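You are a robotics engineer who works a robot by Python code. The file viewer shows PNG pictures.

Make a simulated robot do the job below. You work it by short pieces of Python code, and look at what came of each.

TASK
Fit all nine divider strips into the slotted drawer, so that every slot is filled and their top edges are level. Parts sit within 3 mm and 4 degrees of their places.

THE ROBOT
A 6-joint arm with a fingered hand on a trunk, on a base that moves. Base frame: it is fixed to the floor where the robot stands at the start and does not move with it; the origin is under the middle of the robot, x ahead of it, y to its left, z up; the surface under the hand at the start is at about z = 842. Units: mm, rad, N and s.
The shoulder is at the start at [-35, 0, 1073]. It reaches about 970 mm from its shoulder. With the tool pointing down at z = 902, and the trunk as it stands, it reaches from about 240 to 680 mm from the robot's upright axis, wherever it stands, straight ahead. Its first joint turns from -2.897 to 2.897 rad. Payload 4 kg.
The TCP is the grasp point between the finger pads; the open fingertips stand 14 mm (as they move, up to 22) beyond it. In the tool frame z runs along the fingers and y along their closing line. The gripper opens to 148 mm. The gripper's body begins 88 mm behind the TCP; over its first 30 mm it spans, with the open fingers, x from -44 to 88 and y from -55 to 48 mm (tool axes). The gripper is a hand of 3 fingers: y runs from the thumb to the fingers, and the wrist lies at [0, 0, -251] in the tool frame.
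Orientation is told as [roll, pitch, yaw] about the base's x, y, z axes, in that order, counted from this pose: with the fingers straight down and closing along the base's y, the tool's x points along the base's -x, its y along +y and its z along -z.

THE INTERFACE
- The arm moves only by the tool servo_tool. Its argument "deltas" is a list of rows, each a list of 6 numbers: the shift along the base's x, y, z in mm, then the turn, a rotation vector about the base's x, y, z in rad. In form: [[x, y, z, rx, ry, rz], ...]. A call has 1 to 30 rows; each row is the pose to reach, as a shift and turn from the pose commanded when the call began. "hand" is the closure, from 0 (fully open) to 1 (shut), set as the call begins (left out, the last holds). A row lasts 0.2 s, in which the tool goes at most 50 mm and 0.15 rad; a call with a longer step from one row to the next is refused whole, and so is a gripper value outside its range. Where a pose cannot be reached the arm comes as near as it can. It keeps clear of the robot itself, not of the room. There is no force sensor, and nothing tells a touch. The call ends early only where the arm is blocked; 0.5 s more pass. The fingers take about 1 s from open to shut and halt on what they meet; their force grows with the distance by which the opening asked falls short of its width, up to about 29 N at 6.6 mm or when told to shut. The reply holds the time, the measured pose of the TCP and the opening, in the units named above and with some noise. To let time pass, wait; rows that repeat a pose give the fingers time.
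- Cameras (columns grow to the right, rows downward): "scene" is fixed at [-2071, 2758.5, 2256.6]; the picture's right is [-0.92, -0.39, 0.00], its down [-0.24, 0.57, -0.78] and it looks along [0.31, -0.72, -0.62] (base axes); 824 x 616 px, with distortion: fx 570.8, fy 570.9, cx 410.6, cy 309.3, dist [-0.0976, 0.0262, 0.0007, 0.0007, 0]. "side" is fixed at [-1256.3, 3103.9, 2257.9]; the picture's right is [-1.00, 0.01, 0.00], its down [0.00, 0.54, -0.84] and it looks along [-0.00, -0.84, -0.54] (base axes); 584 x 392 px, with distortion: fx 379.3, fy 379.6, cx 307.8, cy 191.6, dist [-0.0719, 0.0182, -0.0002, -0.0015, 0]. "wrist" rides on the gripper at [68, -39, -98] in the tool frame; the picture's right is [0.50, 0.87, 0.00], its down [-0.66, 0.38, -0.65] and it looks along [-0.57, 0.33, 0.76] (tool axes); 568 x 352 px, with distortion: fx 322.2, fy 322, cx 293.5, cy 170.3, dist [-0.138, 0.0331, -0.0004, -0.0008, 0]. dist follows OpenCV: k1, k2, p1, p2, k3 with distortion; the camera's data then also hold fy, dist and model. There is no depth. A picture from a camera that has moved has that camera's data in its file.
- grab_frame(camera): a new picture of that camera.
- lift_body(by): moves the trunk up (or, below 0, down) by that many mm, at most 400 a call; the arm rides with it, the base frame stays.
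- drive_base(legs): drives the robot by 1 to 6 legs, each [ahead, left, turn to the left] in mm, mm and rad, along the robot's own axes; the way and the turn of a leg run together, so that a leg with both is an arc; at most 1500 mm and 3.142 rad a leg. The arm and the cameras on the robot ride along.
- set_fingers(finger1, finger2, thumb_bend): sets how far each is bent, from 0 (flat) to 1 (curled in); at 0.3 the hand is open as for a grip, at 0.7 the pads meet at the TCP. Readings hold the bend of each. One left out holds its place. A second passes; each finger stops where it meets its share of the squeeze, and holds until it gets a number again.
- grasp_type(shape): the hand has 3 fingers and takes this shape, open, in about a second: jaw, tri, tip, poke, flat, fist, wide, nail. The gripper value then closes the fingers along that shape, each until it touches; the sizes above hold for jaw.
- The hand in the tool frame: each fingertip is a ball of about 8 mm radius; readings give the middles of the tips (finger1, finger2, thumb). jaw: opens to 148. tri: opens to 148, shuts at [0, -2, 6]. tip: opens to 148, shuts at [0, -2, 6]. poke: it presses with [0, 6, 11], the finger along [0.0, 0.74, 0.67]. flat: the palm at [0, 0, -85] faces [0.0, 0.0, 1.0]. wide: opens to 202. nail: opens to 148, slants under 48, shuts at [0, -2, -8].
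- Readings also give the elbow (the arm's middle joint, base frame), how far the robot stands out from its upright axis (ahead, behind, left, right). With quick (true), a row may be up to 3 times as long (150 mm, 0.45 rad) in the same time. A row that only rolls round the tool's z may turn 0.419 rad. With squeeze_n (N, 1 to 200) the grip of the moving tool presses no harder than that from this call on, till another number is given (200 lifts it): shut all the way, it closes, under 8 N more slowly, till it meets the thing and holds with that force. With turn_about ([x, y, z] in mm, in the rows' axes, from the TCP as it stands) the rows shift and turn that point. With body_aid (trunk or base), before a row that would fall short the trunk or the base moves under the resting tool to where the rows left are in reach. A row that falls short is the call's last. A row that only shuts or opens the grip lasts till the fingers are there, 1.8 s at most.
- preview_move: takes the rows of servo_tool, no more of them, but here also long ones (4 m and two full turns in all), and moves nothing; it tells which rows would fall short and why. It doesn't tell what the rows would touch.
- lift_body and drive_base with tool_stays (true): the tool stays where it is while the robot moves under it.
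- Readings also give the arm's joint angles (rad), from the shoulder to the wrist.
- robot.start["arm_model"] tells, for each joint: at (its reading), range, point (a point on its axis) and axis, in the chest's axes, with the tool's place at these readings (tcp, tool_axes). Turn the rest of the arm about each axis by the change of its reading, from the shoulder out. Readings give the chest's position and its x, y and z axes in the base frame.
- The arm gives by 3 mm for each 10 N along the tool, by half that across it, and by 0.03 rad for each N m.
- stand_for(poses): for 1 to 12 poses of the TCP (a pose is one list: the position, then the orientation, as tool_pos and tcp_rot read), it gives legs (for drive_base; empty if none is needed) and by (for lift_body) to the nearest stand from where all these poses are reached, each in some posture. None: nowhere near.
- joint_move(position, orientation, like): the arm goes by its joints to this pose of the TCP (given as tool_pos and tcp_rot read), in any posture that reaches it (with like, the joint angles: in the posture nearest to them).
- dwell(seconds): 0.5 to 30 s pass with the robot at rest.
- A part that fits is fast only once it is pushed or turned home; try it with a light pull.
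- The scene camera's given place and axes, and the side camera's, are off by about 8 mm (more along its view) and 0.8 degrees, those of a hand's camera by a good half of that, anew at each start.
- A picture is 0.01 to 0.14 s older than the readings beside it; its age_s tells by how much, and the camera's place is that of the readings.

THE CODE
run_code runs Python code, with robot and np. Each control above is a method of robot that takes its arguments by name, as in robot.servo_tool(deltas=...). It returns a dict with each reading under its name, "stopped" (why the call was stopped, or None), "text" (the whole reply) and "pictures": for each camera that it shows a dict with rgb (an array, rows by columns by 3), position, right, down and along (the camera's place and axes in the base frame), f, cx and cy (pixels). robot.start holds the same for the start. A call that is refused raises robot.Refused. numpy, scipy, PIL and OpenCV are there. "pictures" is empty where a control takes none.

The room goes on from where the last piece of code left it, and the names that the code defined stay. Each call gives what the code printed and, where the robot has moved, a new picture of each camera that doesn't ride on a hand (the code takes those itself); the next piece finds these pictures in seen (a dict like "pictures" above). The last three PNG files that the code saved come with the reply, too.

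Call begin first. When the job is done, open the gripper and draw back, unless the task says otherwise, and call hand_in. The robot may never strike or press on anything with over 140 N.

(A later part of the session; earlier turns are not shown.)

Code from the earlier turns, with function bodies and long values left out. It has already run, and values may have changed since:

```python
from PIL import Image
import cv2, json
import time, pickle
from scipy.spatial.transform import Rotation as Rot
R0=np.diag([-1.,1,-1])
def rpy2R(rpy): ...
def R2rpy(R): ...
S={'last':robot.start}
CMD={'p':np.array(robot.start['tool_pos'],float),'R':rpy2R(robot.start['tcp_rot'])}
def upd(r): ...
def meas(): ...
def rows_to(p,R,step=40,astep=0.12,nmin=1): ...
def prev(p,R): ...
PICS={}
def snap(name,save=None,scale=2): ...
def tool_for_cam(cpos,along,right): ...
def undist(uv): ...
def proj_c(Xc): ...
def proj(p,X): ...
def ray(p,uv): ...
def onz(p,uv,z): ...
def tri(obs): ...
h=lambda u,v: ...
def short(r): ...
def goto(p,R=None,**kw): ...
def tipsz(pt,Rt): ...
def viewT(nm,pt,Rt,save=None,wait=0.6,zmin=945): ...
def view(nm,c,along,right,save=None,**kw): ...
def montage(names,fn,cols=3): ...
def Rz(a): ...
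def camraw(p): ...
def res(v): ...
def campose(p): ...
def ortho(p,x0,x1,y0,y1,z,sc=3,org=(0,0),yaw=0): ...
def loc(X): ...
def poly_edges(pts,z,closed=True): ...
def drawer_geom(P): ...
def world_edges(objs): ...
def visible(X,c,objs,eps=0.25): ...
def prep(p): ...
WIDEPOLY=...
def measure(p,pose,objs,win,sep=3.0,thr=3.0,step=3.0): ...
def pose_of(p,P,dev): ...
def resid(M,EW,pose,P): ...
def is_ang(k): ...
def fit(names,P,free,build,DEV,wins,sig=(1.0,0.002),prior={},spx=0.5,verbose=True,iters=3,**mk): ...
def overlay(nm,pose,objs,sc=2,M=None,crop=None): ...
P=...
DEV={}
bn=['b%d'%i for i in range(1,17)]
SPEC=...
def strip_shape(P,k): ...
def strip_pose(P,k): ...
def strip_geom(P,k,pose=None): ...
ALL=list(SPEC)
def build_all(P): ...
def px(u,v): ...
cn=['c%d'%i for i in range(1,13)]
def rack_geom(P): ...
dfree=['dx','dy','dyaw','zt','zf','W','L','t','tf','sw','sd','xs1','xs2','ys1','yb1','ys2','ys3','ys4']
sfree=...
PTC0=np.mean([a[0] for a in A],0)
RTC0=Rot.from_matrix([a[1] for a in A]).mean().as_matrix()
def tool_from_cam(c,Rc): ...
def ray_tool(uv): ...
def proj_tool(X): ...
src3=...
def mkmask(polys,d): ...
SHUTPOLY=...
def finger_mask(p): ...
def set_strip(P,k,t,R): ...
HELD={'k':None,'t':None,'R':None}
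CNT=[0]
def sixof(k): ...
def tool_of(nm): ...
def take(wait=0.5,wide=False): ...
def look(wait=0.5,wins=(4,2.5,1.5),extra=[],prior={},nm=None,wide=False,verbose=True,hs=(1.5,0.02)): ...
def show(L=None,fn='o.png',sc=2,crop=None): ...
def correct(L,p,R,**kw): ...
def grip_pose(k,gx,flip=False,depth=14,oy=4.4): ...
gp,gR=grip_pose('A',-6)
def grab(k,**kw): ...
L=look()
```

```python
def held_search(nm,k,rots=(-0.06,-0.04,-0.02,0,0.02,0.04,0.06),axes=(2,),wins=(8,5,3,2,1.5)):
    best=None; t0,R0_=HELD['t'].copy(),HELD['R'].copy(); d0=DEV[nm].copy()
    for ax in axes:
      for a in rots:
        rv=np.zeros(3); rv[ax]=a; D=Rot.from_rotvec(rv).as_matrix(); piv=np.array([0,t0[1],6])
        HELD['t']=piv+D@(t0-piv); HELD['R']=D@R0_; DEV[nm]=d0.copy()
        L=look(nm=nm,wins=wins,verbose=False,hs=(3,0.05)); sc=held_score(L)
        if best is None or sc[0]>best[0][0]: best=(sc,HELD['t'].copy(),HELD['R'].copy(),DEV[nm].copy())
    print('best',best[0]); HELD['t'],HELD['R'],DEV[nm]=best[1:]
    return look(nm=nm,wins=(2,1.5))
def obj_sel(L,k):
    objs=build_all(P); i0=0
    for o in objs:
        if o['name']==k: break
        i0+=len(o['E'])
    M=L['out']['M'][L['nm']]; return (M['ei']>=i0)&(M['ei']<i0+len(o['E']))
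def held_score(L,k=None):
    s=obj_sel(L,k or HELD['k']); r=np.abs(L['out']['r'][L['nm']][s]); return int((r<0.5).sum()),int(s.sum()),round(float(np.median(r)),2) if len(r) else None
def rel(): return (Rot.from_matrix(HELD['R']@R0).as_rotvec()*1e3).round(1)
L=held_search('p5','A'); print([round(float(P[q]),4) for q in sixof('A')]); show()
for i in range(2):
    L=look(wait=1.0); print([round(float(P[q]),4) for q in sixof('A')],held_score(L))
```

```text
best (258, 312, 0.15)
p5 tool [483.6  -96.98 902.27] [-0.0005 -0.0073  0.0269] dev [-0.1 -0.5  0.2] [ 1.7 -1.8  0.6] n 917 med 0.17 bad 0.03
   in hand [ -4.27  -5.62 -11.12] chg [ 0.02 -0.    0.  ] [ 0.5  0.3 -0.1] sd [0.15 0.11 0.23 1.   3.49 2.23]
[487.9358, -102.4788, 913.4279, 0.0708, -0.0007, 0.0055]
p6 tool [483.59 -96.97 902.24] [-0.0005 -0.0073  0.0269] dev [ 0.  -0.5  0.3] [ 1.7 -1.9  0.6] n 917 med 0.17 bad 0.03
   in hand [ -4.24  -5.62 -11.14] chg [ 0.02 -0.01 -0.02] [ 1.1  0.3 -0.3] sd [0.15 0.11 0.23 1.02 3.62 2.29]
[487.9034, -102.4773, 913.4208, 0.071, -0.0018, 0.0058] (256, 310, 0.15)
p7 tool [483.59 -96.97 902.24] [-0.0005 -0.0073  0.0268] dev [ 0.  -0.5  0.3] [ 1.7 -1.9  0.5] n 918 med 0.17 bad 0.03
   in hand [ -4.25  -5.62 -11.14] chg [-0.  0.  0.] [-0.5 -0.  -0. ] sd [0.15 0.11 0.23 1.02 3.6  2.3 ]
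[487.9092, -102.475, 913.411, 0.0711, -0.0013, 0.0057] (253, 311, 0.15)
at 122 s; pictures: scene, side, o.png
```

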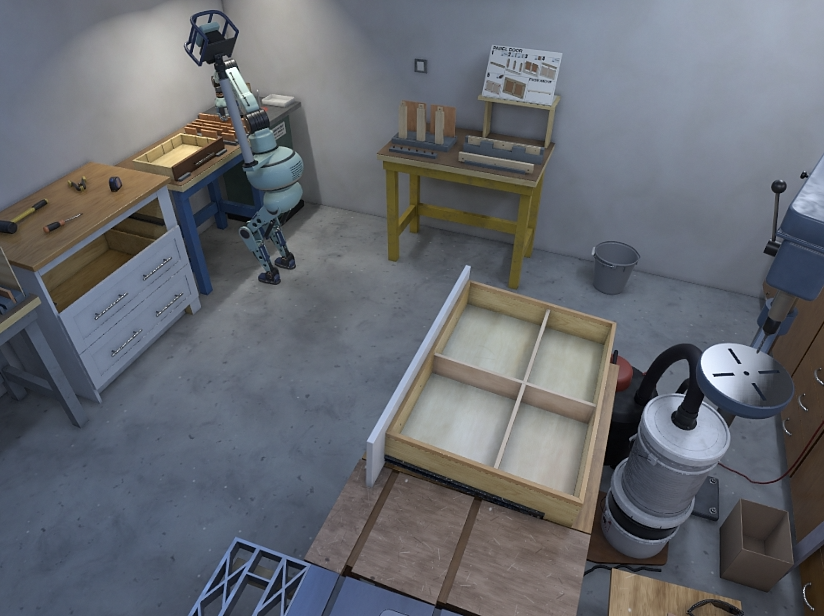

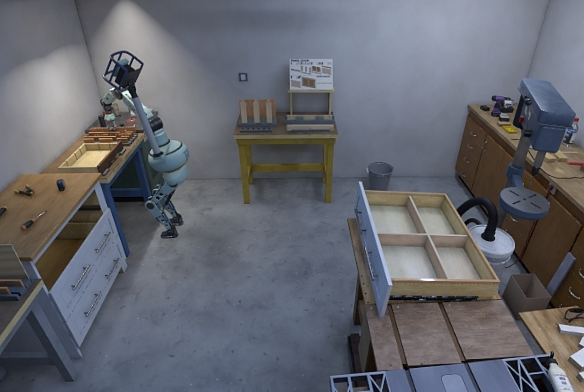

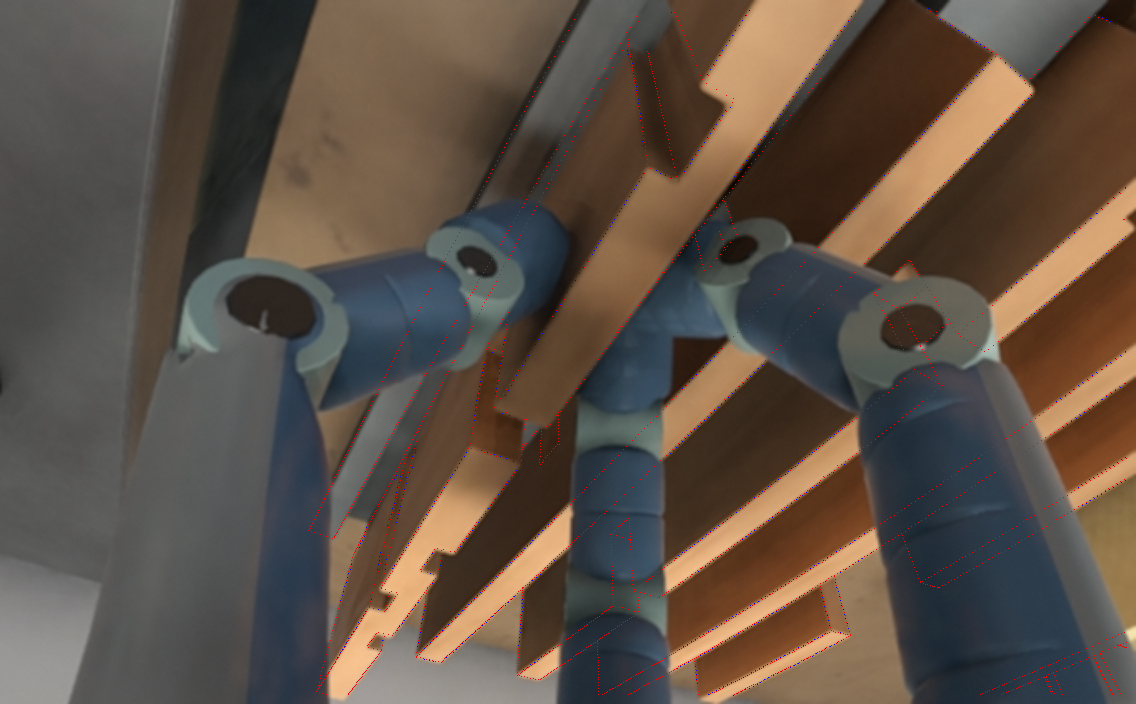

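```python
def smooth(p,R=None,vmax=25,amax=0.06,**kw):
    # eased straight move, in calls of up to 28 rows
    if R is None: R=CMD['R']
    p=np.array(p,float); p0,Rs=CMD['p'].copy(),CMD['R'].copy(); rv=Rot.from_matrix(R@Rs.T).as_rotvec()
    n=int(max(2,np.ceil(1.57*np.linalg.norm(p-p0)/vmax),np.ceil(1.57*np.linalg.norm(rv)/amax)))
    if n>29:
        m=int(np.ceil(n/29))
        for j in range(1,m+1):
            r=smooth(p0+(p-p0)*j/m,Rot.from_rotvec(rv*j/m).as_matrix()@Rs,vmax,amax,**kw)
            if r['stopped'] or short(r): break
        return r
    s=(1-np.cos(np.pi*np.arange(1,n+1)/n))/2
    r=upd(robot.servo_tool(deltas=[list(np.r_[p-p0,rv]*a) for a in s],**kw))
    CMD['p'],CMD['R']=p,R
    if r['stopped'] or short(r): print('!!!',r['text']); CMD['p'],CMD['R']=meas()
    return r
def dpose(x,y,dz=0,yaw=0):
    return np.array([P['dx'],P['dy'],0])+Rz(P['dyaw'])@[x,y,0]+[0,0,P['zf']+P['H']+dz], Rz(P['dyaw']+yaw)
def tool_for_strip(t,R):
    Rt=R@HELD['R'].T; return t-Rt@HELD['t'],Rt
def serr(k,t,R):
    a,Ra=strip_pose(P,k); e=R.T@(a-t); rv=Rot.from_matrix(R.T@Ra).as_rotvec(); hl=P[SPEC[k]['L']]/2
    ends=[R.T@(a+Ra@[s*hl,0,-P['H']]-t)-[s*hl,0,-P['H']] for s in (-1,1)]
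    print('   %s err'%k,e.round(2),(rv*1e3).round(1),'bottom ends',ends[0].round(2),ends[1].round(2))
    return e,rv,ends
smooth(CMD['p']+[0,0,105])
smooth([480,350,CMD['p'][2]],vmax=35)
tA,RA=dpose(P['xs1'],P['L']/2,66+35,-np.pi/2)
pt,Rt=tool_for_strip(tA,RA); print(pt,R2rpy(Rt))
smooth([460,pt[1],CMD['p'][2]],Rt,amax=0.09)
smooth(pt,Rt)
L=look(wait=0.8,wins=(6,4,2.5,1.5)); print(held_score(L)); serr('A',tA,RA); show()
```

```text
[388.53375275 406.92922253 978.78005621] [ 0.00108045 -0.01297869 -1.58694318]
p8 tool [387.38 404.77 977.67] [-0.0025 -0.0099 -1.5866] dev [-0.7 -0.3  0.2] [1.3 1.4 0.6] n 921 med 0.12 bad 0.07
   in hand [ -4.33  -5.78 -11.8 ] chg [-0.08 -0.16 -0.66] [-14.7  23.5 -23.2] sd [0.12 0.18 0.2  0.91 1.84 2.04]
(259, 318, 0.16)
   A err [ 2.23 -1.33 -0.44] [11.9 26.2 23.6] bottom ends [ 0.78 -5.48  4.89] [ 0.52  4.22 -5.72]
at 137 s; pictures: scene, side, o.png
```

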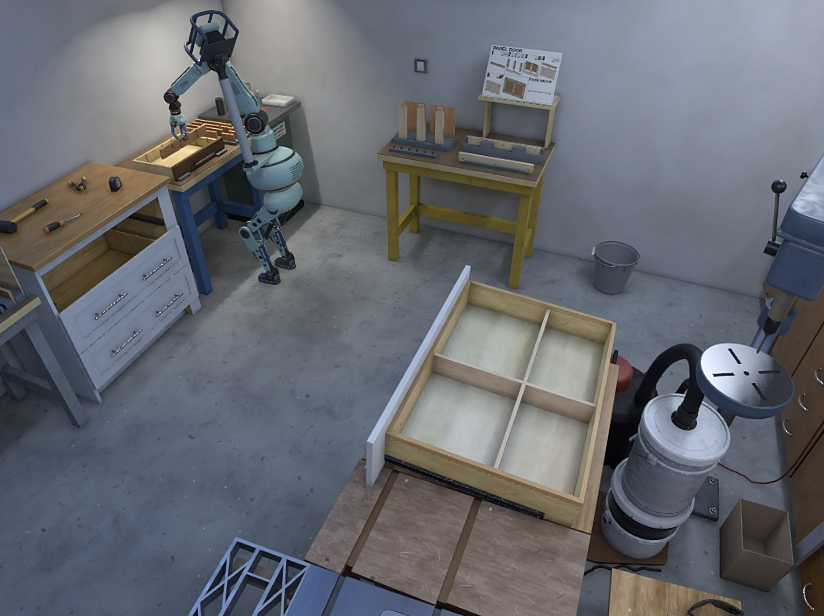

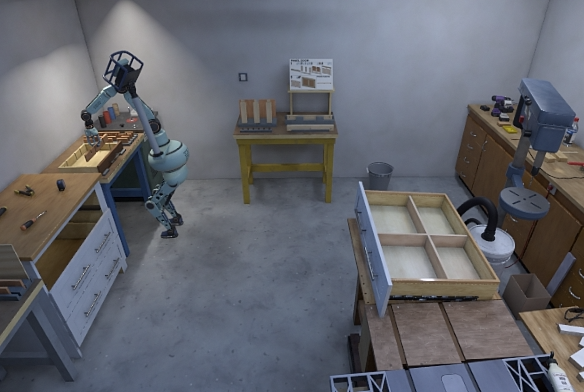

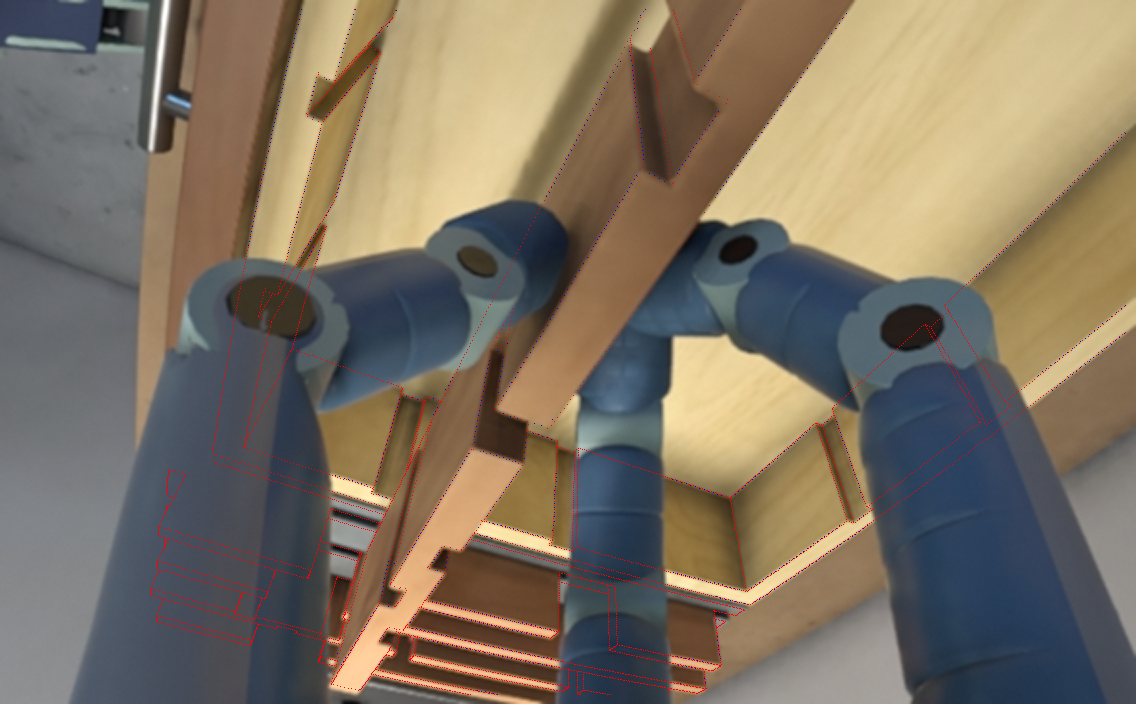

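```python
for i in range(2):
    L=look(wait=1.5); serr('A',tA,RA)
Psave=dict(P)
Q=dict(P)
out=fit(['p8','p9','p10'],Q,sixof('A')+['H','T','bias','Ag3','gd','gw','nw','nd'],build_all,dict(DEV),[3,2,1.5],sig=(.7,.0012),step=2.0,prior={'bias':0.1})
print({k:(round(float(Q[k]),3),round(float(out['sd'][k]),3)) for k in out['sd']})
im=cv2.resize(PICS['p10']['rgb'][150:352,140:320],None,fx=5,fy=5,interpolation=cv2.INTER_CUBIC)
Image.fromarray(np.hstack([im,overlay('p10',pose_of(PICS['p10'],P,DEV['p10']),build_all(P),5,None,(140,320,150,352))])).save('o.png')
```

```text
p9 tool [387.38 404.75 977.69] [-0.0025 -0.0098 -1.5866] dev [-0.7 -0.3  0.2] [1.3 1.4 0.6] n 921 med 0.12 bad 0.07
   in hand [ -4.28  -5.81 -11.85] chg [ 0.04 -0.02 -0.05] [-0.1  0.7 -0.3] sd [0.12 0.18 0.19 0.89 1.75 2.01]
   A err [ 2.21 -1.35 -0.37] [12.2 26.9 24. ] bottom ends [ 0.72 -5.56  5.12] [ 0.45  4.28 -5.8 ]
p10 tool [387.38 404.76 977.69] [-0.0024 -0.0098 -1.5866] dev [-0.7 -0.3  0.2] [1.3 1.4 0.6] n 921 med 0.12 bad 0.07
   in hand [ -4.3   -5.8  -11.84] chg [-0.01  0.01  0.01] [-0.5 -0.1  0. ] sd [0.12 0.18 0.2  0.9  1.82 2.03]
   A err [ 2.21 -1.35 -0.38] [12.7 26.8 23.9] bottom ends [ 0.73 -5.53  5.08] [ 0.46  4.31 -5.79]
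win 3 n 2823 med|r| 0.118 >1px 0.025
win 2 n 2808 med|r| 0.112 >1px 0.015
win 1.5 n 2798 med|r| 0.106 >1px 0.014
{'A_x': (381.344, 0.268), 'A_y': (401.344, 0.673), 'A_z': (990.015, 0.618), 'A_yaw': (-1.52, 0.001), 'A_rx': (0.007, 0.002), 'A_ry': (0.024, 0.002), 'H': (56.922, 1.03), 'T': (11.346, 0.09), 'bias': (0.261, 0.016), 'Ag3': (-43.829, 0.452), 'gd': (4.653, 0.044), 'gw': (12.94, 0.119), 'nw': (13.24, 0.127), 'nd': (29.356, 0.413)}
at 140 s; pictures: scene, side, o.png
```

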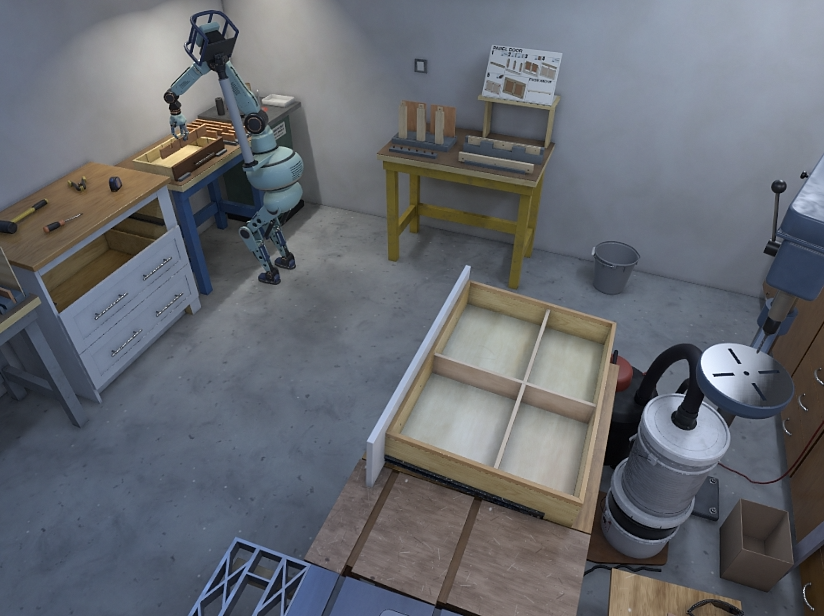

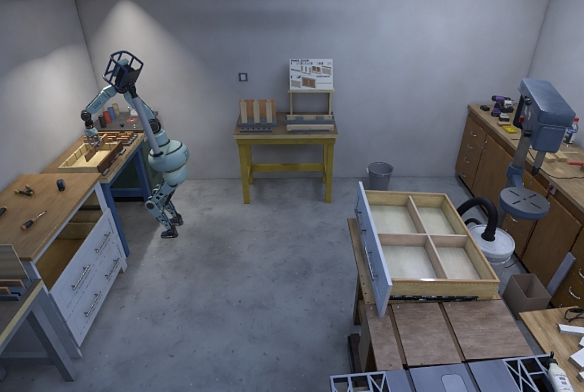

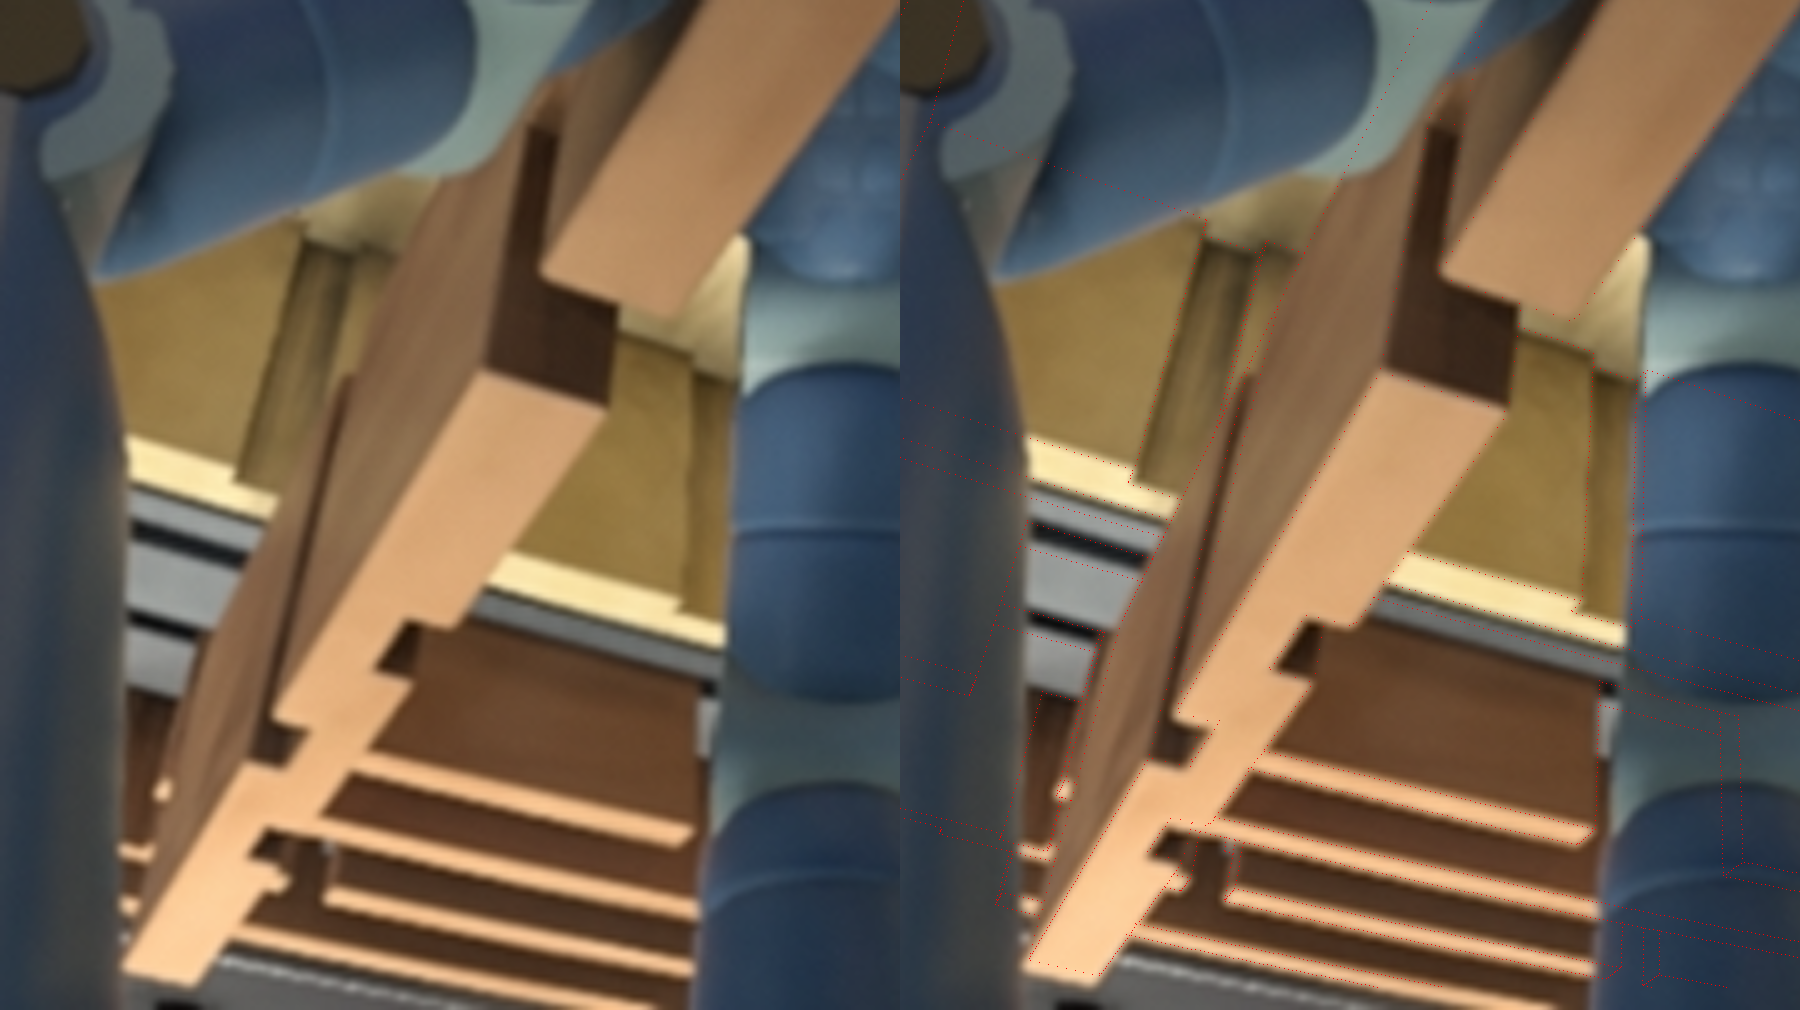

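```python
src=open('fitlib.py').read()
src=src.replace("p['f32']=np.stack([gaussian_filter(p['rgb'][...,i].astype(np.float32),0.6) for i in range(3)],-1)","p['f32']=np.stack([gaussian_filter(255*(p['rgb'][...,i].astype(np.float32)/255)**GAM[0],0.6) for i in range(3)],-1)")
src=src.replace("    gs=gm*np.exp","    lv=np.clip(prof.mean((1,2))/255,0.003,1); gm=gm/(GAM[0]*lv**(1-1/GAM[0]))[:,None]\n    gs=gm*np.exp")
open('fitlib.py','w').write(src); exec(src)
GAM=[1.0]
def setgam(g):
    GAM[0]=g
    for p in PICS.values(): p.pop('f32',None)
Prack,_=pickle.load(open('P.pkl','rb')); Prack['Ag3']=-45
dfree2=dfree
res_g={}
for g in (1.6,2.2):
    setgam(g); Q=dict(Prack); DV=dict(DEV); Q['bias']=0.1
    fr=dfree+sfree+['he%d'%i for i in range(6)]+['bias']
    out=fit(bn+cn+['p1','p2','p3'],Q,fr,build_all,DV,[2,2],prior={k+'_rx':(0,0.01) for k in ALL},iters=2,sig=(0.7,0.0012))
    print(g,{k:round(float(Q[k]),4 if is_ang(k) else 2) for k in fr if not any(k.startswith(s+'_') for s in ALL[2:])})
    print([round(float(np.median(np.abs(out['r'][n]))),2) for n in out['r']])
    res_g[g]=(Q,DV)
```

```text
win 2 n 26631 med|r| 0.072 >1px 0.006
win 2 n 26694 med|r| 0.074 >1px 0.007
1.6 {'dx': 320.3, 'dy': 200.81, 'dyaw': 0.0279, 'zt': 895.36, 'zf': 829.27, 'W': 280.35, 'L': 400.4, 't': 13.06, 'tf': 13.13, 'sw': 13.59, 'sd': 4.86, 'xs1': 68.18, 'xs2': 162.08, 'ys1': 90.24, 'yb1': 90.32, 'ys2': 175.19, 'ys3': 245.14, 'ys4': 315.02, 'A_x': 488.94, 'A_y': -101.36, 'A_z': 887.15, 'A_yaw': 0.0277, 'A_rx': -0.0027, 'B_x': 486.34, 'B_y': -9.42, 'B_z': 887.16, 'B_yaw': 0.0277, 'B_rx': -0.0021, 'LA': 407.62, 'LM': 287.51, 'LS': 69.4, 'LT': 89.55, 'LU': 119.4, 'T': 11.37, 'An1': -114.98, 'An2': 24.94, 'Ag1': 79.86, 'Ag2': 139.35, 'Ag3': -44.93, 'Ag4': 109.77, 'Bn1': -25.01, 'Bn2': 115.0, 'Bg1':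 -139.65, 'Bg2': -80.17, 'Bg3': -109.86, 'M2n1': -72.13, 'M2n2': 21.92, 'M4n1': -21.96, 'M4n2': 71.86, 'nw': 13.36, 'gw': 13.24, 'gd': 4.87, 'nd': 30.41, 'nb': 31.24, 'he0': -3.57, 'he1': 0.1, 'he2': 4.89, 'he3': -0.0068, 'he4': 0.0053, 'he5': -0.0016, 'bias': 0.16}
[0.1, 0.08, 0.07, 0.09, 0.09, 0.13, 0.1, 0.1, 0.09, 0.08, 0.08, 0.06, 0.08, 0.06, 0.09, 0.07, 0.06, 0.07, 0.06, 0.07, 0.06, 0.06, 0.07, 0.07, 0.06, 0.07, 0.07, 0.07, 0.07, 0.07, 0.11]
win 2 n 26613 med|r| 0.068 >1px 0.006
win 2 n 26661 med|r| 0.068 >1px 0.006
2.2 {'dx': 320.33, 'dy': 200.85, 'dyaw': 0.028, 'zt': 895.35, 'zf': 829.44, 'W': 280.26, 'L': 400.3, 't': 13.14, 'tf': 13.14, 'sw': 13.49, 'sd': 4.87, 'xs1': 68.14, 'xs2': 162.04, 'ys1': 90.2, 'yb1': 90.27, 'ys2': 175.13, 'ys3': 245.06, 'ys4': 314.94, 'A_x': 488.94, 'A_y': -101.37, 'A_z': 887.17, 'A_yaw': 0.0278, 'A_rx': -0.0032, 'B_x': 486.35, 'B_y': -9.43, 'B_z': 887.17, 'B_yaw': 0.0278, 'B_rx': -0.0016, 'LA': 407.62, 'LM': 287.52, 'LS': 69.4, 'LT': 89.52, 'LU': 119.4, 'T': 11.36, 'An1': -114.99, 'An2': 24.93, 'Ag1': 79.87, 'Ag2': 139.43, 'Ag3': -44.93, 'Ag4': 109.75, 'Bn1': -25.02, 'Bn2': 114.98, 'Bg1': -139.71, 'Bg2': -80.15, 'Bg3': -109.89, 'M2n1': -72.12, 'M2n2': 21.89, 'M4n1': -21.91, 'M4n2': 71.87, 'nw': 13.35, 'gw': 13.26, 'gd': 4.88, 'nd': 30.37, 'nb': 31.16, 'he0': -3.59, 'he1': 0.1, 'he2': 4.89, 'he3': -0.0068, 'he4': 0.0054, 'he5': -0.0016, 'bias': 0.05}
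[0.1, 0.09, 0.08, 0.09, 0.08, 0.14, 0.11, 0.12, 0.1, 0.08, 0.07, 0.06, 0.07, 0.06, 0.08, 0.06, 0.05, 0.06, 0.05, 0.05, 0.06, 0.06, 0.06, 0.06, 0.06, 0.06, 0.06, 0.06, 0.06, 0.06, 0.1]
at 140 s; pictures: none, as the robot has not moved
```

```python
Q,DV=res_g[2.2]; P.update(Q); DEV.update(DV); setgam(2.2)
HE=np.array([P['he%d'%i] for i in range(6)]); PTC1=PTC0+RTC0@HE[:3]; RTC1=RTC0@Rot.from_rotvec(HE[3:]).as_matrix()
Prack=dict(P); pickle.dump((P,DEV),open('P2.pkl','wb'))
L=look(nm='p10',wins=(4,3,2,1.5),extra=['H']); print(P['H'],L['out']['sd']['H'],held_score(L))
Image.fromarray(overlay('p10',pose_of(PICS['p10'],P,DEV['p10']),build_all(P),4,L['out']['M']['p10'],(140,440,0,352))).save('o.png')
```

```text
p10 tool [387.4  404.67 977.73] [-0.0025 -0.0101 -1.5866] dev [-0.7 -0.4  0.3] [1.1 1.5 0.7] n 925 med 0.12 bad 0.07
   in hand [ -4.79  -5.79 -11.65] chg [-0.5   0.01  0.19] [ 8.8  5.5 -2.5] sd [0.12 0.17 0.2  1.09 2.88 2.56]
55.6158957587213 1.12942537164082 (253, 326, 0.15)
at 140 s; pictures: o.png
```

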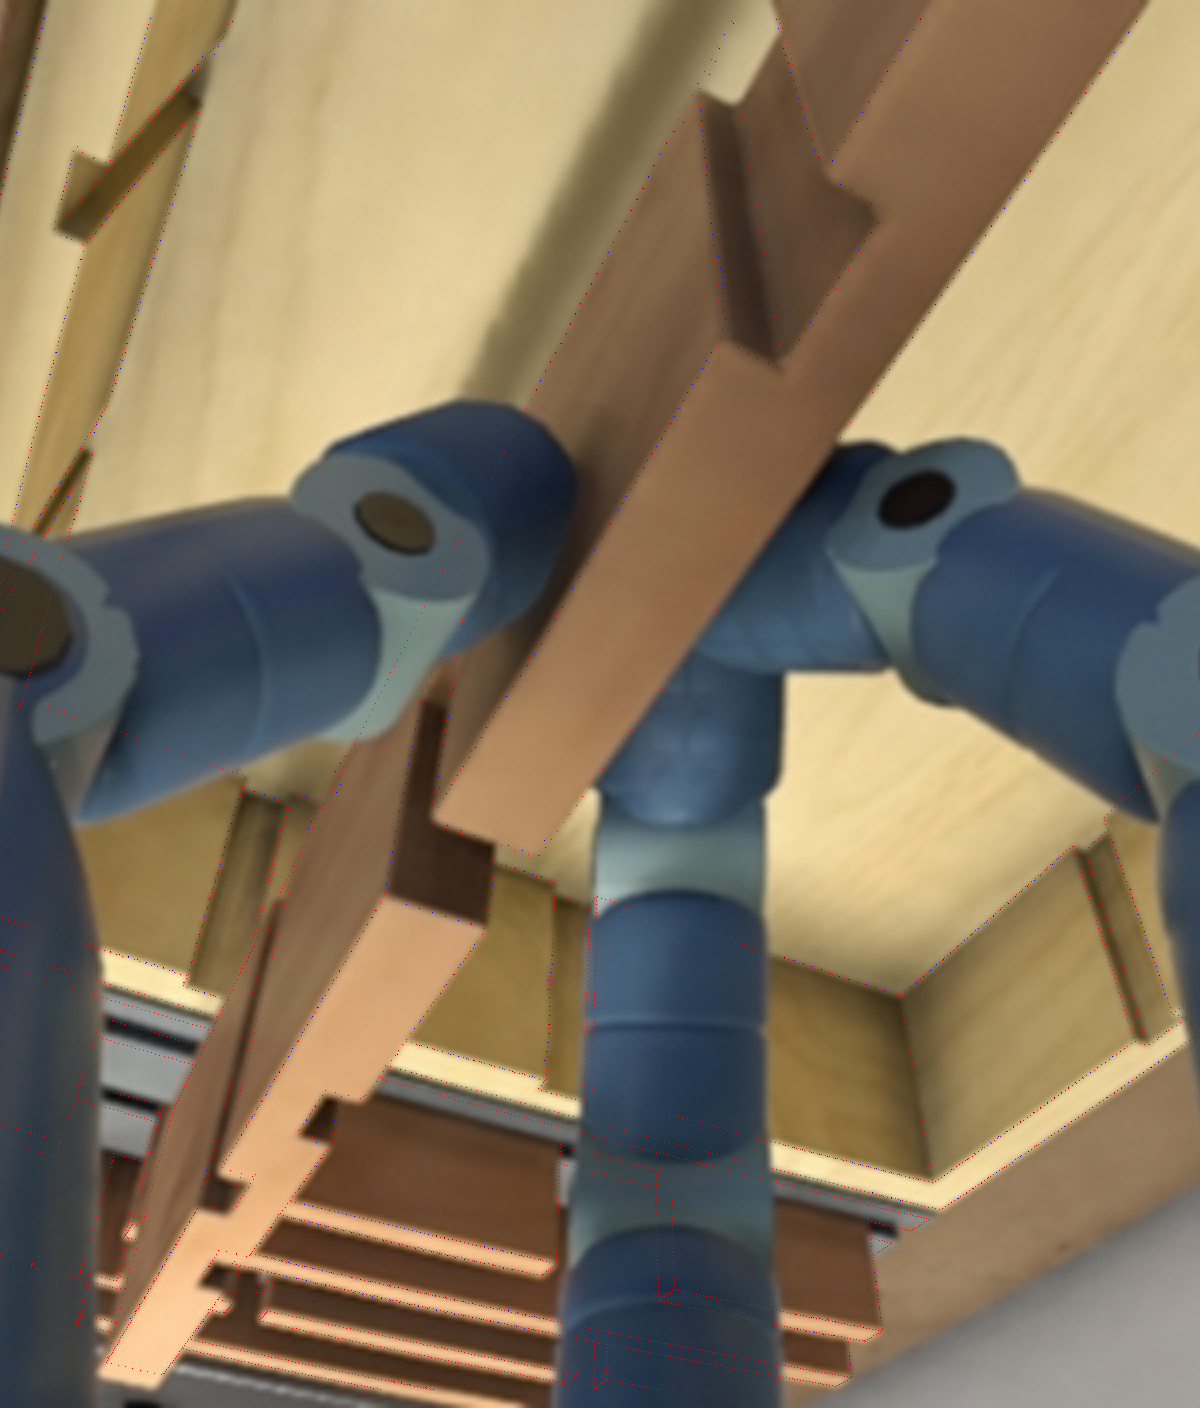

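View /workdir/runs/start0/o.png

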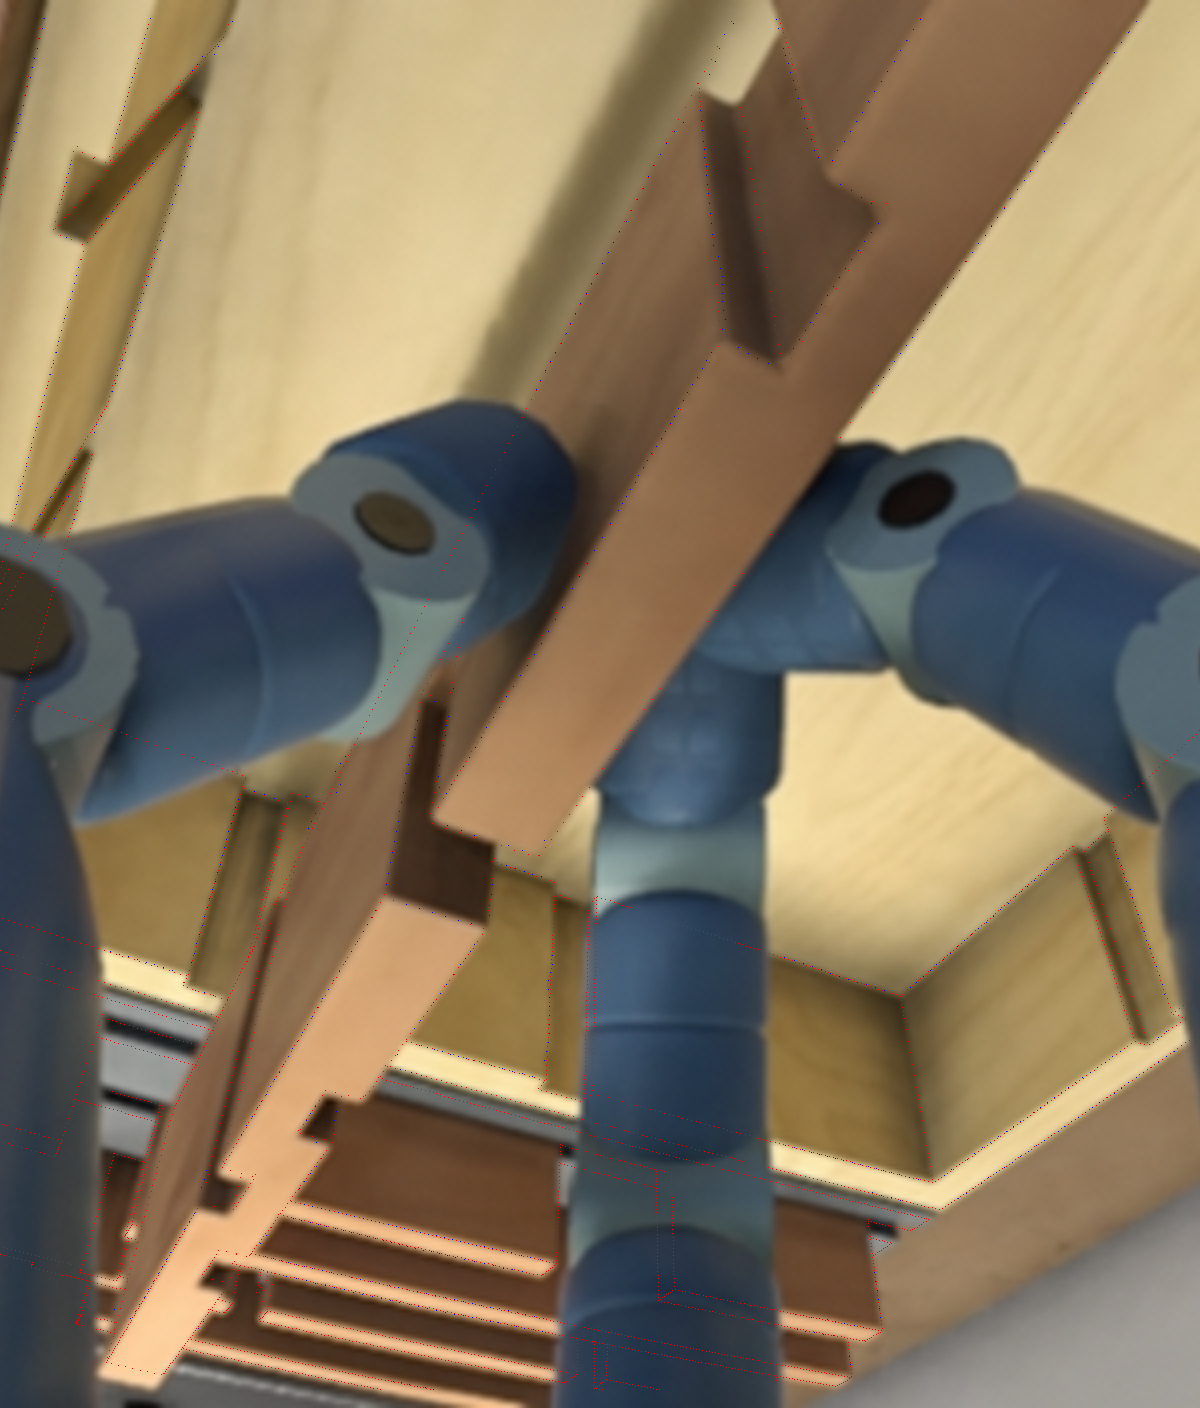

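```python
src=open('fitlib.py').read()
src=src.replace("(uv[:,1]>4)&(uv[:,1]<347)","(uv[:,1]>2.5)&(uv[:,1]<349)")
src=src.replace("sc=max(0.3,win/5)","sc=max(0.4,win/3)")
open('fitlib.py','w').write(src); exec(src)
def strip_geom(P,k,pose=None):
    E,B,w=strip_shape(P,k); t,R=pose if pose is not None else strip_pose(P,k)
    d=np.abs(E[:,1]-E[:,0]); w=w*np.where(d[:,1]>8,2.5,np.where(d[:,0]>20,0.8,1.3))
    return dict(name=k,R=R,t=t,E=E,B=B,w=w)
t0_,R0_=HELD['t'].copy(),HELD['R'].copy()
for a in (0,-0.01,-0.02,-0.03):
    P['H']=60.
    D=Rot.from_rotvec([0,a,0]).as_matrix(); HELD['t']=t0_.copy(); HELD['R']=D@R0_
    L=look(nm='p10',wins=(5,4,3,2,1.5,1.5),extra=['H'],verbose=False,hs=(3,0.05))
    print(a,round(P['H'],1),held_score(L),HELD['t'].round(2),[round(float(P[q]),4) for q in sixof('A')])
Image.fromarray(overlay('p10',pose_of(PICS['p10'],P,DEV['p10']),build_all(P),4,L['out']['M']['p10'],(140,440,0,352))).save('o.png')
```

```text
0 58.7 (252, 337, 0.19) [ -5.34  -5.43 -10.62] [381.9382, 399.5274, 988.4722, -1.5217, 0.0102, 0.0166]
-0.01 58.7 (252, 337, 0.19) [ -5.34  -5.43 -10.62] [381.9386, 399.5271, 988.4714, -1.5217, 0.0102, 0.0166]
-0.02 58.7 (252, 337, 0.19) [ -5.34  -5.43 -10.62] [381.939, 399.5263, 988.4696, -1.5217, 0.0102, 0.0166]
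-0.03 58.7 (252, 337, 0.19) [ -5.34  -5.43 -10.62] [381.9396, 399.5256, 988.468, -1.5217, 0.0102, 0.0166]
at 140 s; pictures: o.png
```

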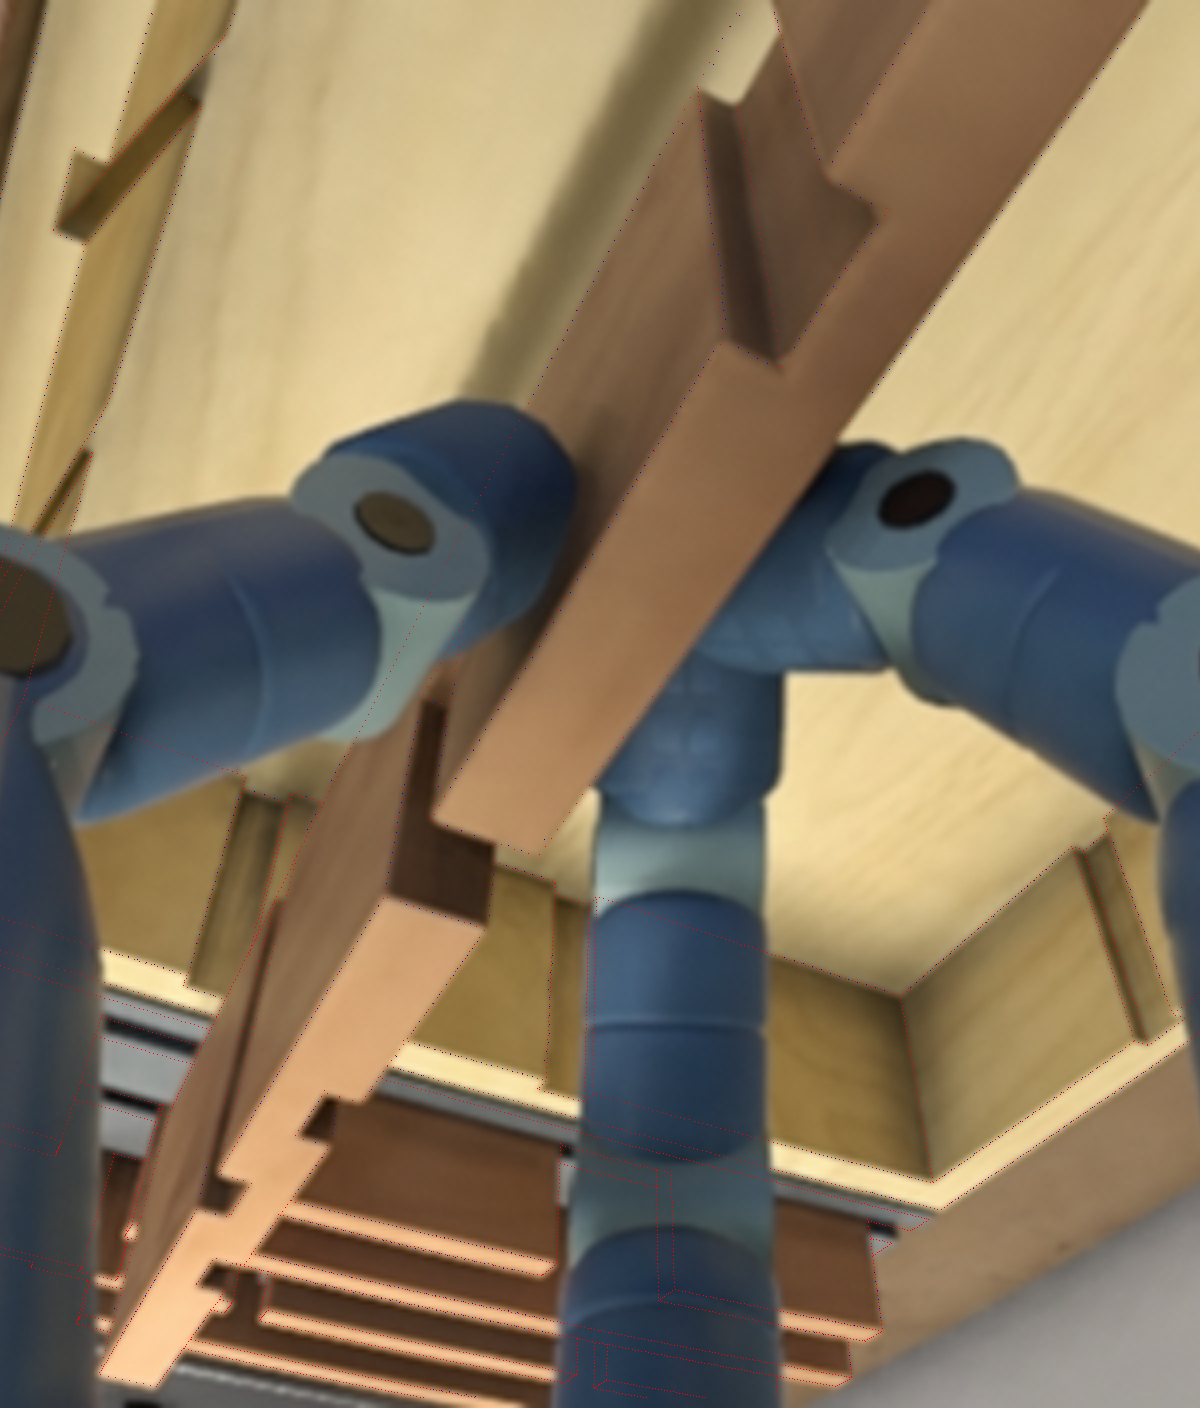

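```python
def edge_report(L,k):
    objs=build_all(P); i0=0
    for o in objs:
        if o['name']==k: break
        i0+=len(o['E'])
    M=L['out']['M'][L['nm']]; r=L['out']['r'][L['nm']]
    for e in np.unique(M['ei']):
        if i0<=e<i0+len(o['E']):
            s=M['ei']==e; rr=r[s]; n=len(rr)
            print(o['E'][e-i0].round(0).astype(int).ravel().tolist(),n,'uv',M['uv'][s].mean(0).round(0),'n',M['n'][s].mean(0).round(1),'r',[round(float(np.median(c)),2) for c in np.array_split(rr,min(n,4))],'w %.1f'%M['w'][s].mean())
edge_report(L,'A')
L3=dict(nm='p3',out=fit(['p3'],dict(Prack),[],build_all,DEV,[1.5],sig=(.7,.0012),step=2.0))
print(); edge_report(L3,'A')
```

```text
[-108, -6, 0, -52, -6, 0] 16 uv [359.  22.] n [-0.9 -0.5] r [-0.2, -0.23, -0.25, -0.22] w 0.7
[-52, -6, 0, -52, -1, 0] 4 uv [353.  48.] n [-0.5  0.9] r [0.06, 0.09, -0.13, -0.24] w 1.3
[-52, -1, 0, -38, -1, 0] 15 uv [348.  71.] n [-0.8 -0.5] r [-0.22, -0.66, -0.72, -0.55] w 1.3
[-38, -1, 0, -38, -6, 0] 4 uv [328.  88.] n [ 0.4 -0.9] r [0.33, 0.29, 0.16, -0.1] w 1.3
[-38, -6, 0, 18, -6, 0] 46 uv [287. 138.] n [-0.9 -0.5] r [-0.49, -0.22, 0.6, 0.18] w 0.8
[18, -6, 0, 18, 6, 0] 5 uv [260. 209.] n [-0.3  0.9] r [0.19, 0.17, 0.35, 0.24] w 2.3
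[18, 6, 0, -108, 6, 0] 44 uv [387.  57.] n [0.8 0.6] r [-0.73, -0.75, -0.87, -0.92] w 0.8
[-52, -6, 0, -52, -6, -59] 16 uv [338.  21.] n [ 1.  -0.3] r [0.23, 0.42, 0.3, 0.03] w 0.6
[-38, -6, 0, -38, -6, -59] 24 uv [318.  55.] n [ 1.  -0.1] r [-0.96, -0.45, 0.07, -0.04] w 0.8
[18, -6, 0, 18, -6, -30] 9 uv [251. 185.] n [1.  0.2] r [-0.21, -0.16, -0.2, -0.38] w 0.9
[32, -6, 0, 103, -6, 0] 29 uv [217. 255.] n [-0.9 -0.5] r [0.0, 0.03, 0.06, 0.05] w 0.8
[116, -1, 0, 116, -6, 0] 1 uv [193. 303.] n [ 0.2 -1. ] r [0.27] w 1.3
[116, -6, 0, 204, -6, 0] 16 uv [179. 319.] n [-0.9 -0.5] r [-0.05, -0.01, -0.04, -0.16] w 0.8
[204, 6, 0, 146, 6, 0] 2 uv [190. 331.] n [0.8 0.6] r [0.04, 0.06] w 0.8
[146, 1, 0, 133, 1, 0] 1 uv [191. 318.] n [0.8 0.6] r [0.04] w 1.3
[133, 6, 0, 86, 6, 0] 8 uv [213. 299.] n [0.8 0.6] r [-0.03, 0.02, -0.06, -0.09] w 0.8
[86, 6, 0, 86, 1, 0] 1 uv [218. 285.] n [ 0.3 -1. ] r [0.15] w 1.3
[86, 1, 0, 73, 1, 0] 4 uv [217. 278.] n [0.8 0.6] r [-0.07, -0.09, -0.05, -0.03] w 1.3
[73, 6, 0, 32, 6, 0] 14 uv [249. 248.] n [0.8 0.6] r [-0.01, -0.03, -0.01, 0.03] w 0.8
[32, 6, 0, 32, -6, 0] 6 uv [249. 228.] n [ 0.3 -1. ] r [-0.0, 0.09, 0.09, 0.08] w 2.5
[32, -6, 0, 32, -6, -30] 18 uv [240. 199.] n [1.  0.2] r [0.07, 0.16, 0.29, 0.15] w 0.9
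[116, -6, 0, 116, -6, -59] 4 uv [190. 295.] n [1.  0.2] r [0.19, 0.14, 0.1, 0.26] w 0.9
[204, -6, 0, 204, -6, -59] 1 uv [168. 327.] n [1.  0.3] r [0.4] w 0.9
[86, 6, 0, 86, 6, -59] 3 uv [223. 281.] n [1.  0.2] r [-0.12, -0.06, -0.04] w 0.9
[32, 6, 0, 32, 6, -30] 5 uv [262. 223.] n [1.  0.1] r [-0.34, -0.28, -0.31, -0.31] w 0.9
[32, -6, -30, 32, 6, -30] 1 uv [248. 175.] n [-0.3  0.9] r [-0.32] w 1.5
[-204, -6, -59, 204, -6, -59] 40 uv [282.  81.] n [-0.9 -0.5] r [0.28, 0.09, -0.07, -0.51] w 0.4
win 1.5 n 799 med|r| 0.104 >1px 0.011

[-108, -6, 0, -52, -6, 0] 19 uv [374.  24.] n [-0.8 -0.6] r [-0.1, -0.1, -0.11, -0.02] w 0.8
[-52, -6, 0, -52, -1, 0] 3 uv [363.  52.] n [-0.5  0.8] r [-0.21, -0.29, -0.28] w 1.3
[-52, -1, 0, -38, -1, 0] 15 uv [357.  75.] n [-0.8 -0.6] r [0.01, -0.09, -0.18, -0.16] w 1.3
[-38, -1, 0, -38, -6, 0] 3 uv [335.  89.] n [ 0.5 -0.9] r [-0.14, -0.15, -0.26] w 1.3
[-38, -6, 0, 18, -6, 0] 48 uv [292. 139.] n [-0.8 -0.6] r [-0.15, -0.01, 0.54, 0.71] w 0.7
[18, -6, 0, 18, 6, 0] 2 uv [252. 205.] n [-0.4  0.9] r [-0.45, -0.52] w 2.5
[18, 6, 0, -108, 6, 0] 27 uv [417.  34.] n [0.8 0.6] r [-0.15, -0.15, -0.16, -0.16] w 0.8
[-52, -6, 0, -52, -6, -59] 18 uv [346.  23.] n [ 0.9 -0.4] r [-0.04, 0.31, -0.03, 0.3] w 0.6
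[-38, -6, 0, -38, -6, -59] 18 uv [324.  59.] n [ 1.  -0.2] r [-0.4, 0.02, -0.11, -0.53] w 0.5
[18, -6, 0, 18, -6, -30] 10 uv [250. 174.] n [1.  0.1] r [0.15, 0.37, 0.3, 0.23] w 0.7
[32, -6, 0, 103, -6, 0] 32 uv [210. 253.] n [-0.8 -0.6] r [-0.16, -0.1, 0.01, 0.0] w 0.8
[103, -1, 0, 116, -1, 0] 1 uv [190. 296.] n [-0.8 -0.6] r [0.1] w 1.3
[116, -1, 0, 116, -6, 0] 1 uv [182. 301.] n [ 0.3 -1. ] r [0.08] w 1.3
[116, -6, 0, 204, -6, 0] 12 uv [169. 312.] n [-0.8 -0.6] r [-0.0, 0.01, 0.07, 0.05] w 0.8
[146, 1, 0, 133, 1, 0] 2 uv [178. 316.] n [0.8 0.6] r [0.03, 0.04] w 1.3
[133, 6, 0, 86, 6, 0] 12 uv [201. 299.] n [0.8 0.6] r [-0.01, 0.02, 0.01, -0.01] w 0.8
[86, 6, 0, 86, 1, 0] 1 uv [210. 283.] n [ 0.3 -1. ] r [0.12] w 1.3
[86, 1, 0, 73, 1, 0] 4 uv [209. 276.] n [0.8 0.6] r [-0.03, 0.02, -0.0, 0.05] w 1.3
[73, 6, 0, 32, 6, 0] 12 uv [234. 259.] n [0.8 0.6] r [0.08, 0.07, 0.02, 0.3] w 0.8
[32, 6, 0, 32, -6, 0] 6 uv [245. 224.] n [ 0.3 -0.9] r [-0.78, -0.58, -0.74, -0.8] w 2.5
[32, -6, 0, 32, -6, -30] 11 uv [237. 197.] n [1.  0.2] r [-0.19, 0.52, 0.8, 0.56] w 0.4
[103, -6, 0, 103, -6, -59] 15 uv [194. 252.] n [1.  0.2] r [-1.52, 0.05, -0.03, -0.13] w 0.6
[116, -6, 0, 116, -6, -59] 6 uv [182. 281.] n [1.  0.2] r [0.12, 1.55, 0.1, -0.24] w 0.4
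[146, 6, 0, 146, 6, -59] 1 uv [183. 318.] n [1.  0.2] r [0.25] w 0.9
[86, 6, 0, 86, 6, -59] 4 uv [214. 278.] n [1.  0.2] r [-0.14, 0.26, 0.18, 0.18] w 0.8
[18, -6, -30, 32, -6, -30] 5 uv [247. 164.] n [-0.8 -0.5] r [0.07, -0.02, 0.06, 0.01] w 0.9
[32, -6, -30, 32, 6, -30] 1 uv [245. 174.] n [-0.4  0.9] r [-0.61] w 1.8
at 140 s; pictures: none, as the robot has not moved
```

```python
P['H']=59.2; P['nb']=30.4
DEP=P['zt']-P['zf']
def tilted(R,ry): return R@Rot.from_rotvec([0,ry,0]).as_matrix()
def step_to(k,t,R,gain=1.0,vmax=10,wins=(4,3,2,1.5),wait=0.6):
    L=S['L']; pt,Rt=tool_for_strip(t,R)
    dp=(pt-L['p'])*gain; rv=Rot.from_matrix(Rt@L['R'].T).as_rotvec()*gain
    smooth(CMD['p']+dp,Rot.from_rotvec(rv).as_matrix()@CMD['R'],vmax=vmax,amax=0.02)
    L=look(wait=wait,wins=wins); print('   score',held_score(L)); return serr(k,t,R)
L=look(nm='p10',wins=(2,1.5))
tA,RA=dpose(P['xs1'],P['L']/2,DEP+14,-np.pi/2)
for i in range(3): step_to('A',tA,RA)
show()
```

```text
p10 tool [387.42 404.67 977.78] [-0.0027 -0.01   -1.5866] dev [-0.7 -0.4  0.3] [1.1 1.7 0.7] n 936 med 0.14 bad 0.08
   in hand [ -5.36  -5.41 -10.59] chg [-0.02  0.01  0.03] [-0.8 -0.4  0.1] sd [0.11 0.15 0.16 0.74 1.52 1.62]
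p11 tool [388.06 408.86 959.6 ] [-0.0088 -0.0317 -1.6102] dev [-0.5 -0.2 -0.3] [0.5 0.5 0.5] n 931 med 0.14 bad 0.04
   in hand [ -5.31  -5.41 -10.66] chg [ 0.05  0.   -0.08] [ 2.7  0.8 -0.1] sd [0.1  0.16 0.16 0.69 1.66 1.56]
   score (253, 346, 0.25)
   A err [-1.29 -0.26  1.92] [ 0.9 -4.1 -2.7] bottom ends [-1.04  0.34  1.08] [-1.04 -0.75  2.77]
p12 tool [388.84 407.03 956.88] [-0.0119 -0.0235 -1.61  ] dev [-0.2  0.4  0.5] [ 0.7  1.2 -0.5] n 966 med 0.13 bad 0.03
   in hand [ -5.29  -5.4  -10.67] chg [ 0.02  0.01 -0.  ] [ 1.  -0.6  0.2] sd [0.1  0.15 0.15 0.67 1.55 1.47]
   score (268, 362, 0.19)
   A err [ 0.64  0.51 -0.81] [-2.6  3.7 -2.7] bottom ends [ 0.42  0.92 -0.05] [ 0.42 -0.21 -1.57]
p13 tool [388.68 408.01 958.03] [-0.0089 -0.0315 -1.6019] dev [ 0.5 -0.1  0. ] [-0.1  0.4  1.2] n 945 med 0.13 bad 0.03
   in hand [ -5.29  -5.42 -10.68] chg [ 0.   -0.02 -0.02] [-0.4  0.5 -0.7] sd [0.1  0.15 0.15 0.68 1.58 1.5 ]
   score (265, 361, 0.21)
   A err [-0.4   0.38  0.38] [ 0.2 -4.   6.1] bottom ends [-0.15 -0.84 -0.44] [-0.16  1.63  1.19]
at 144 s; pictures: scene, side, o.png
```

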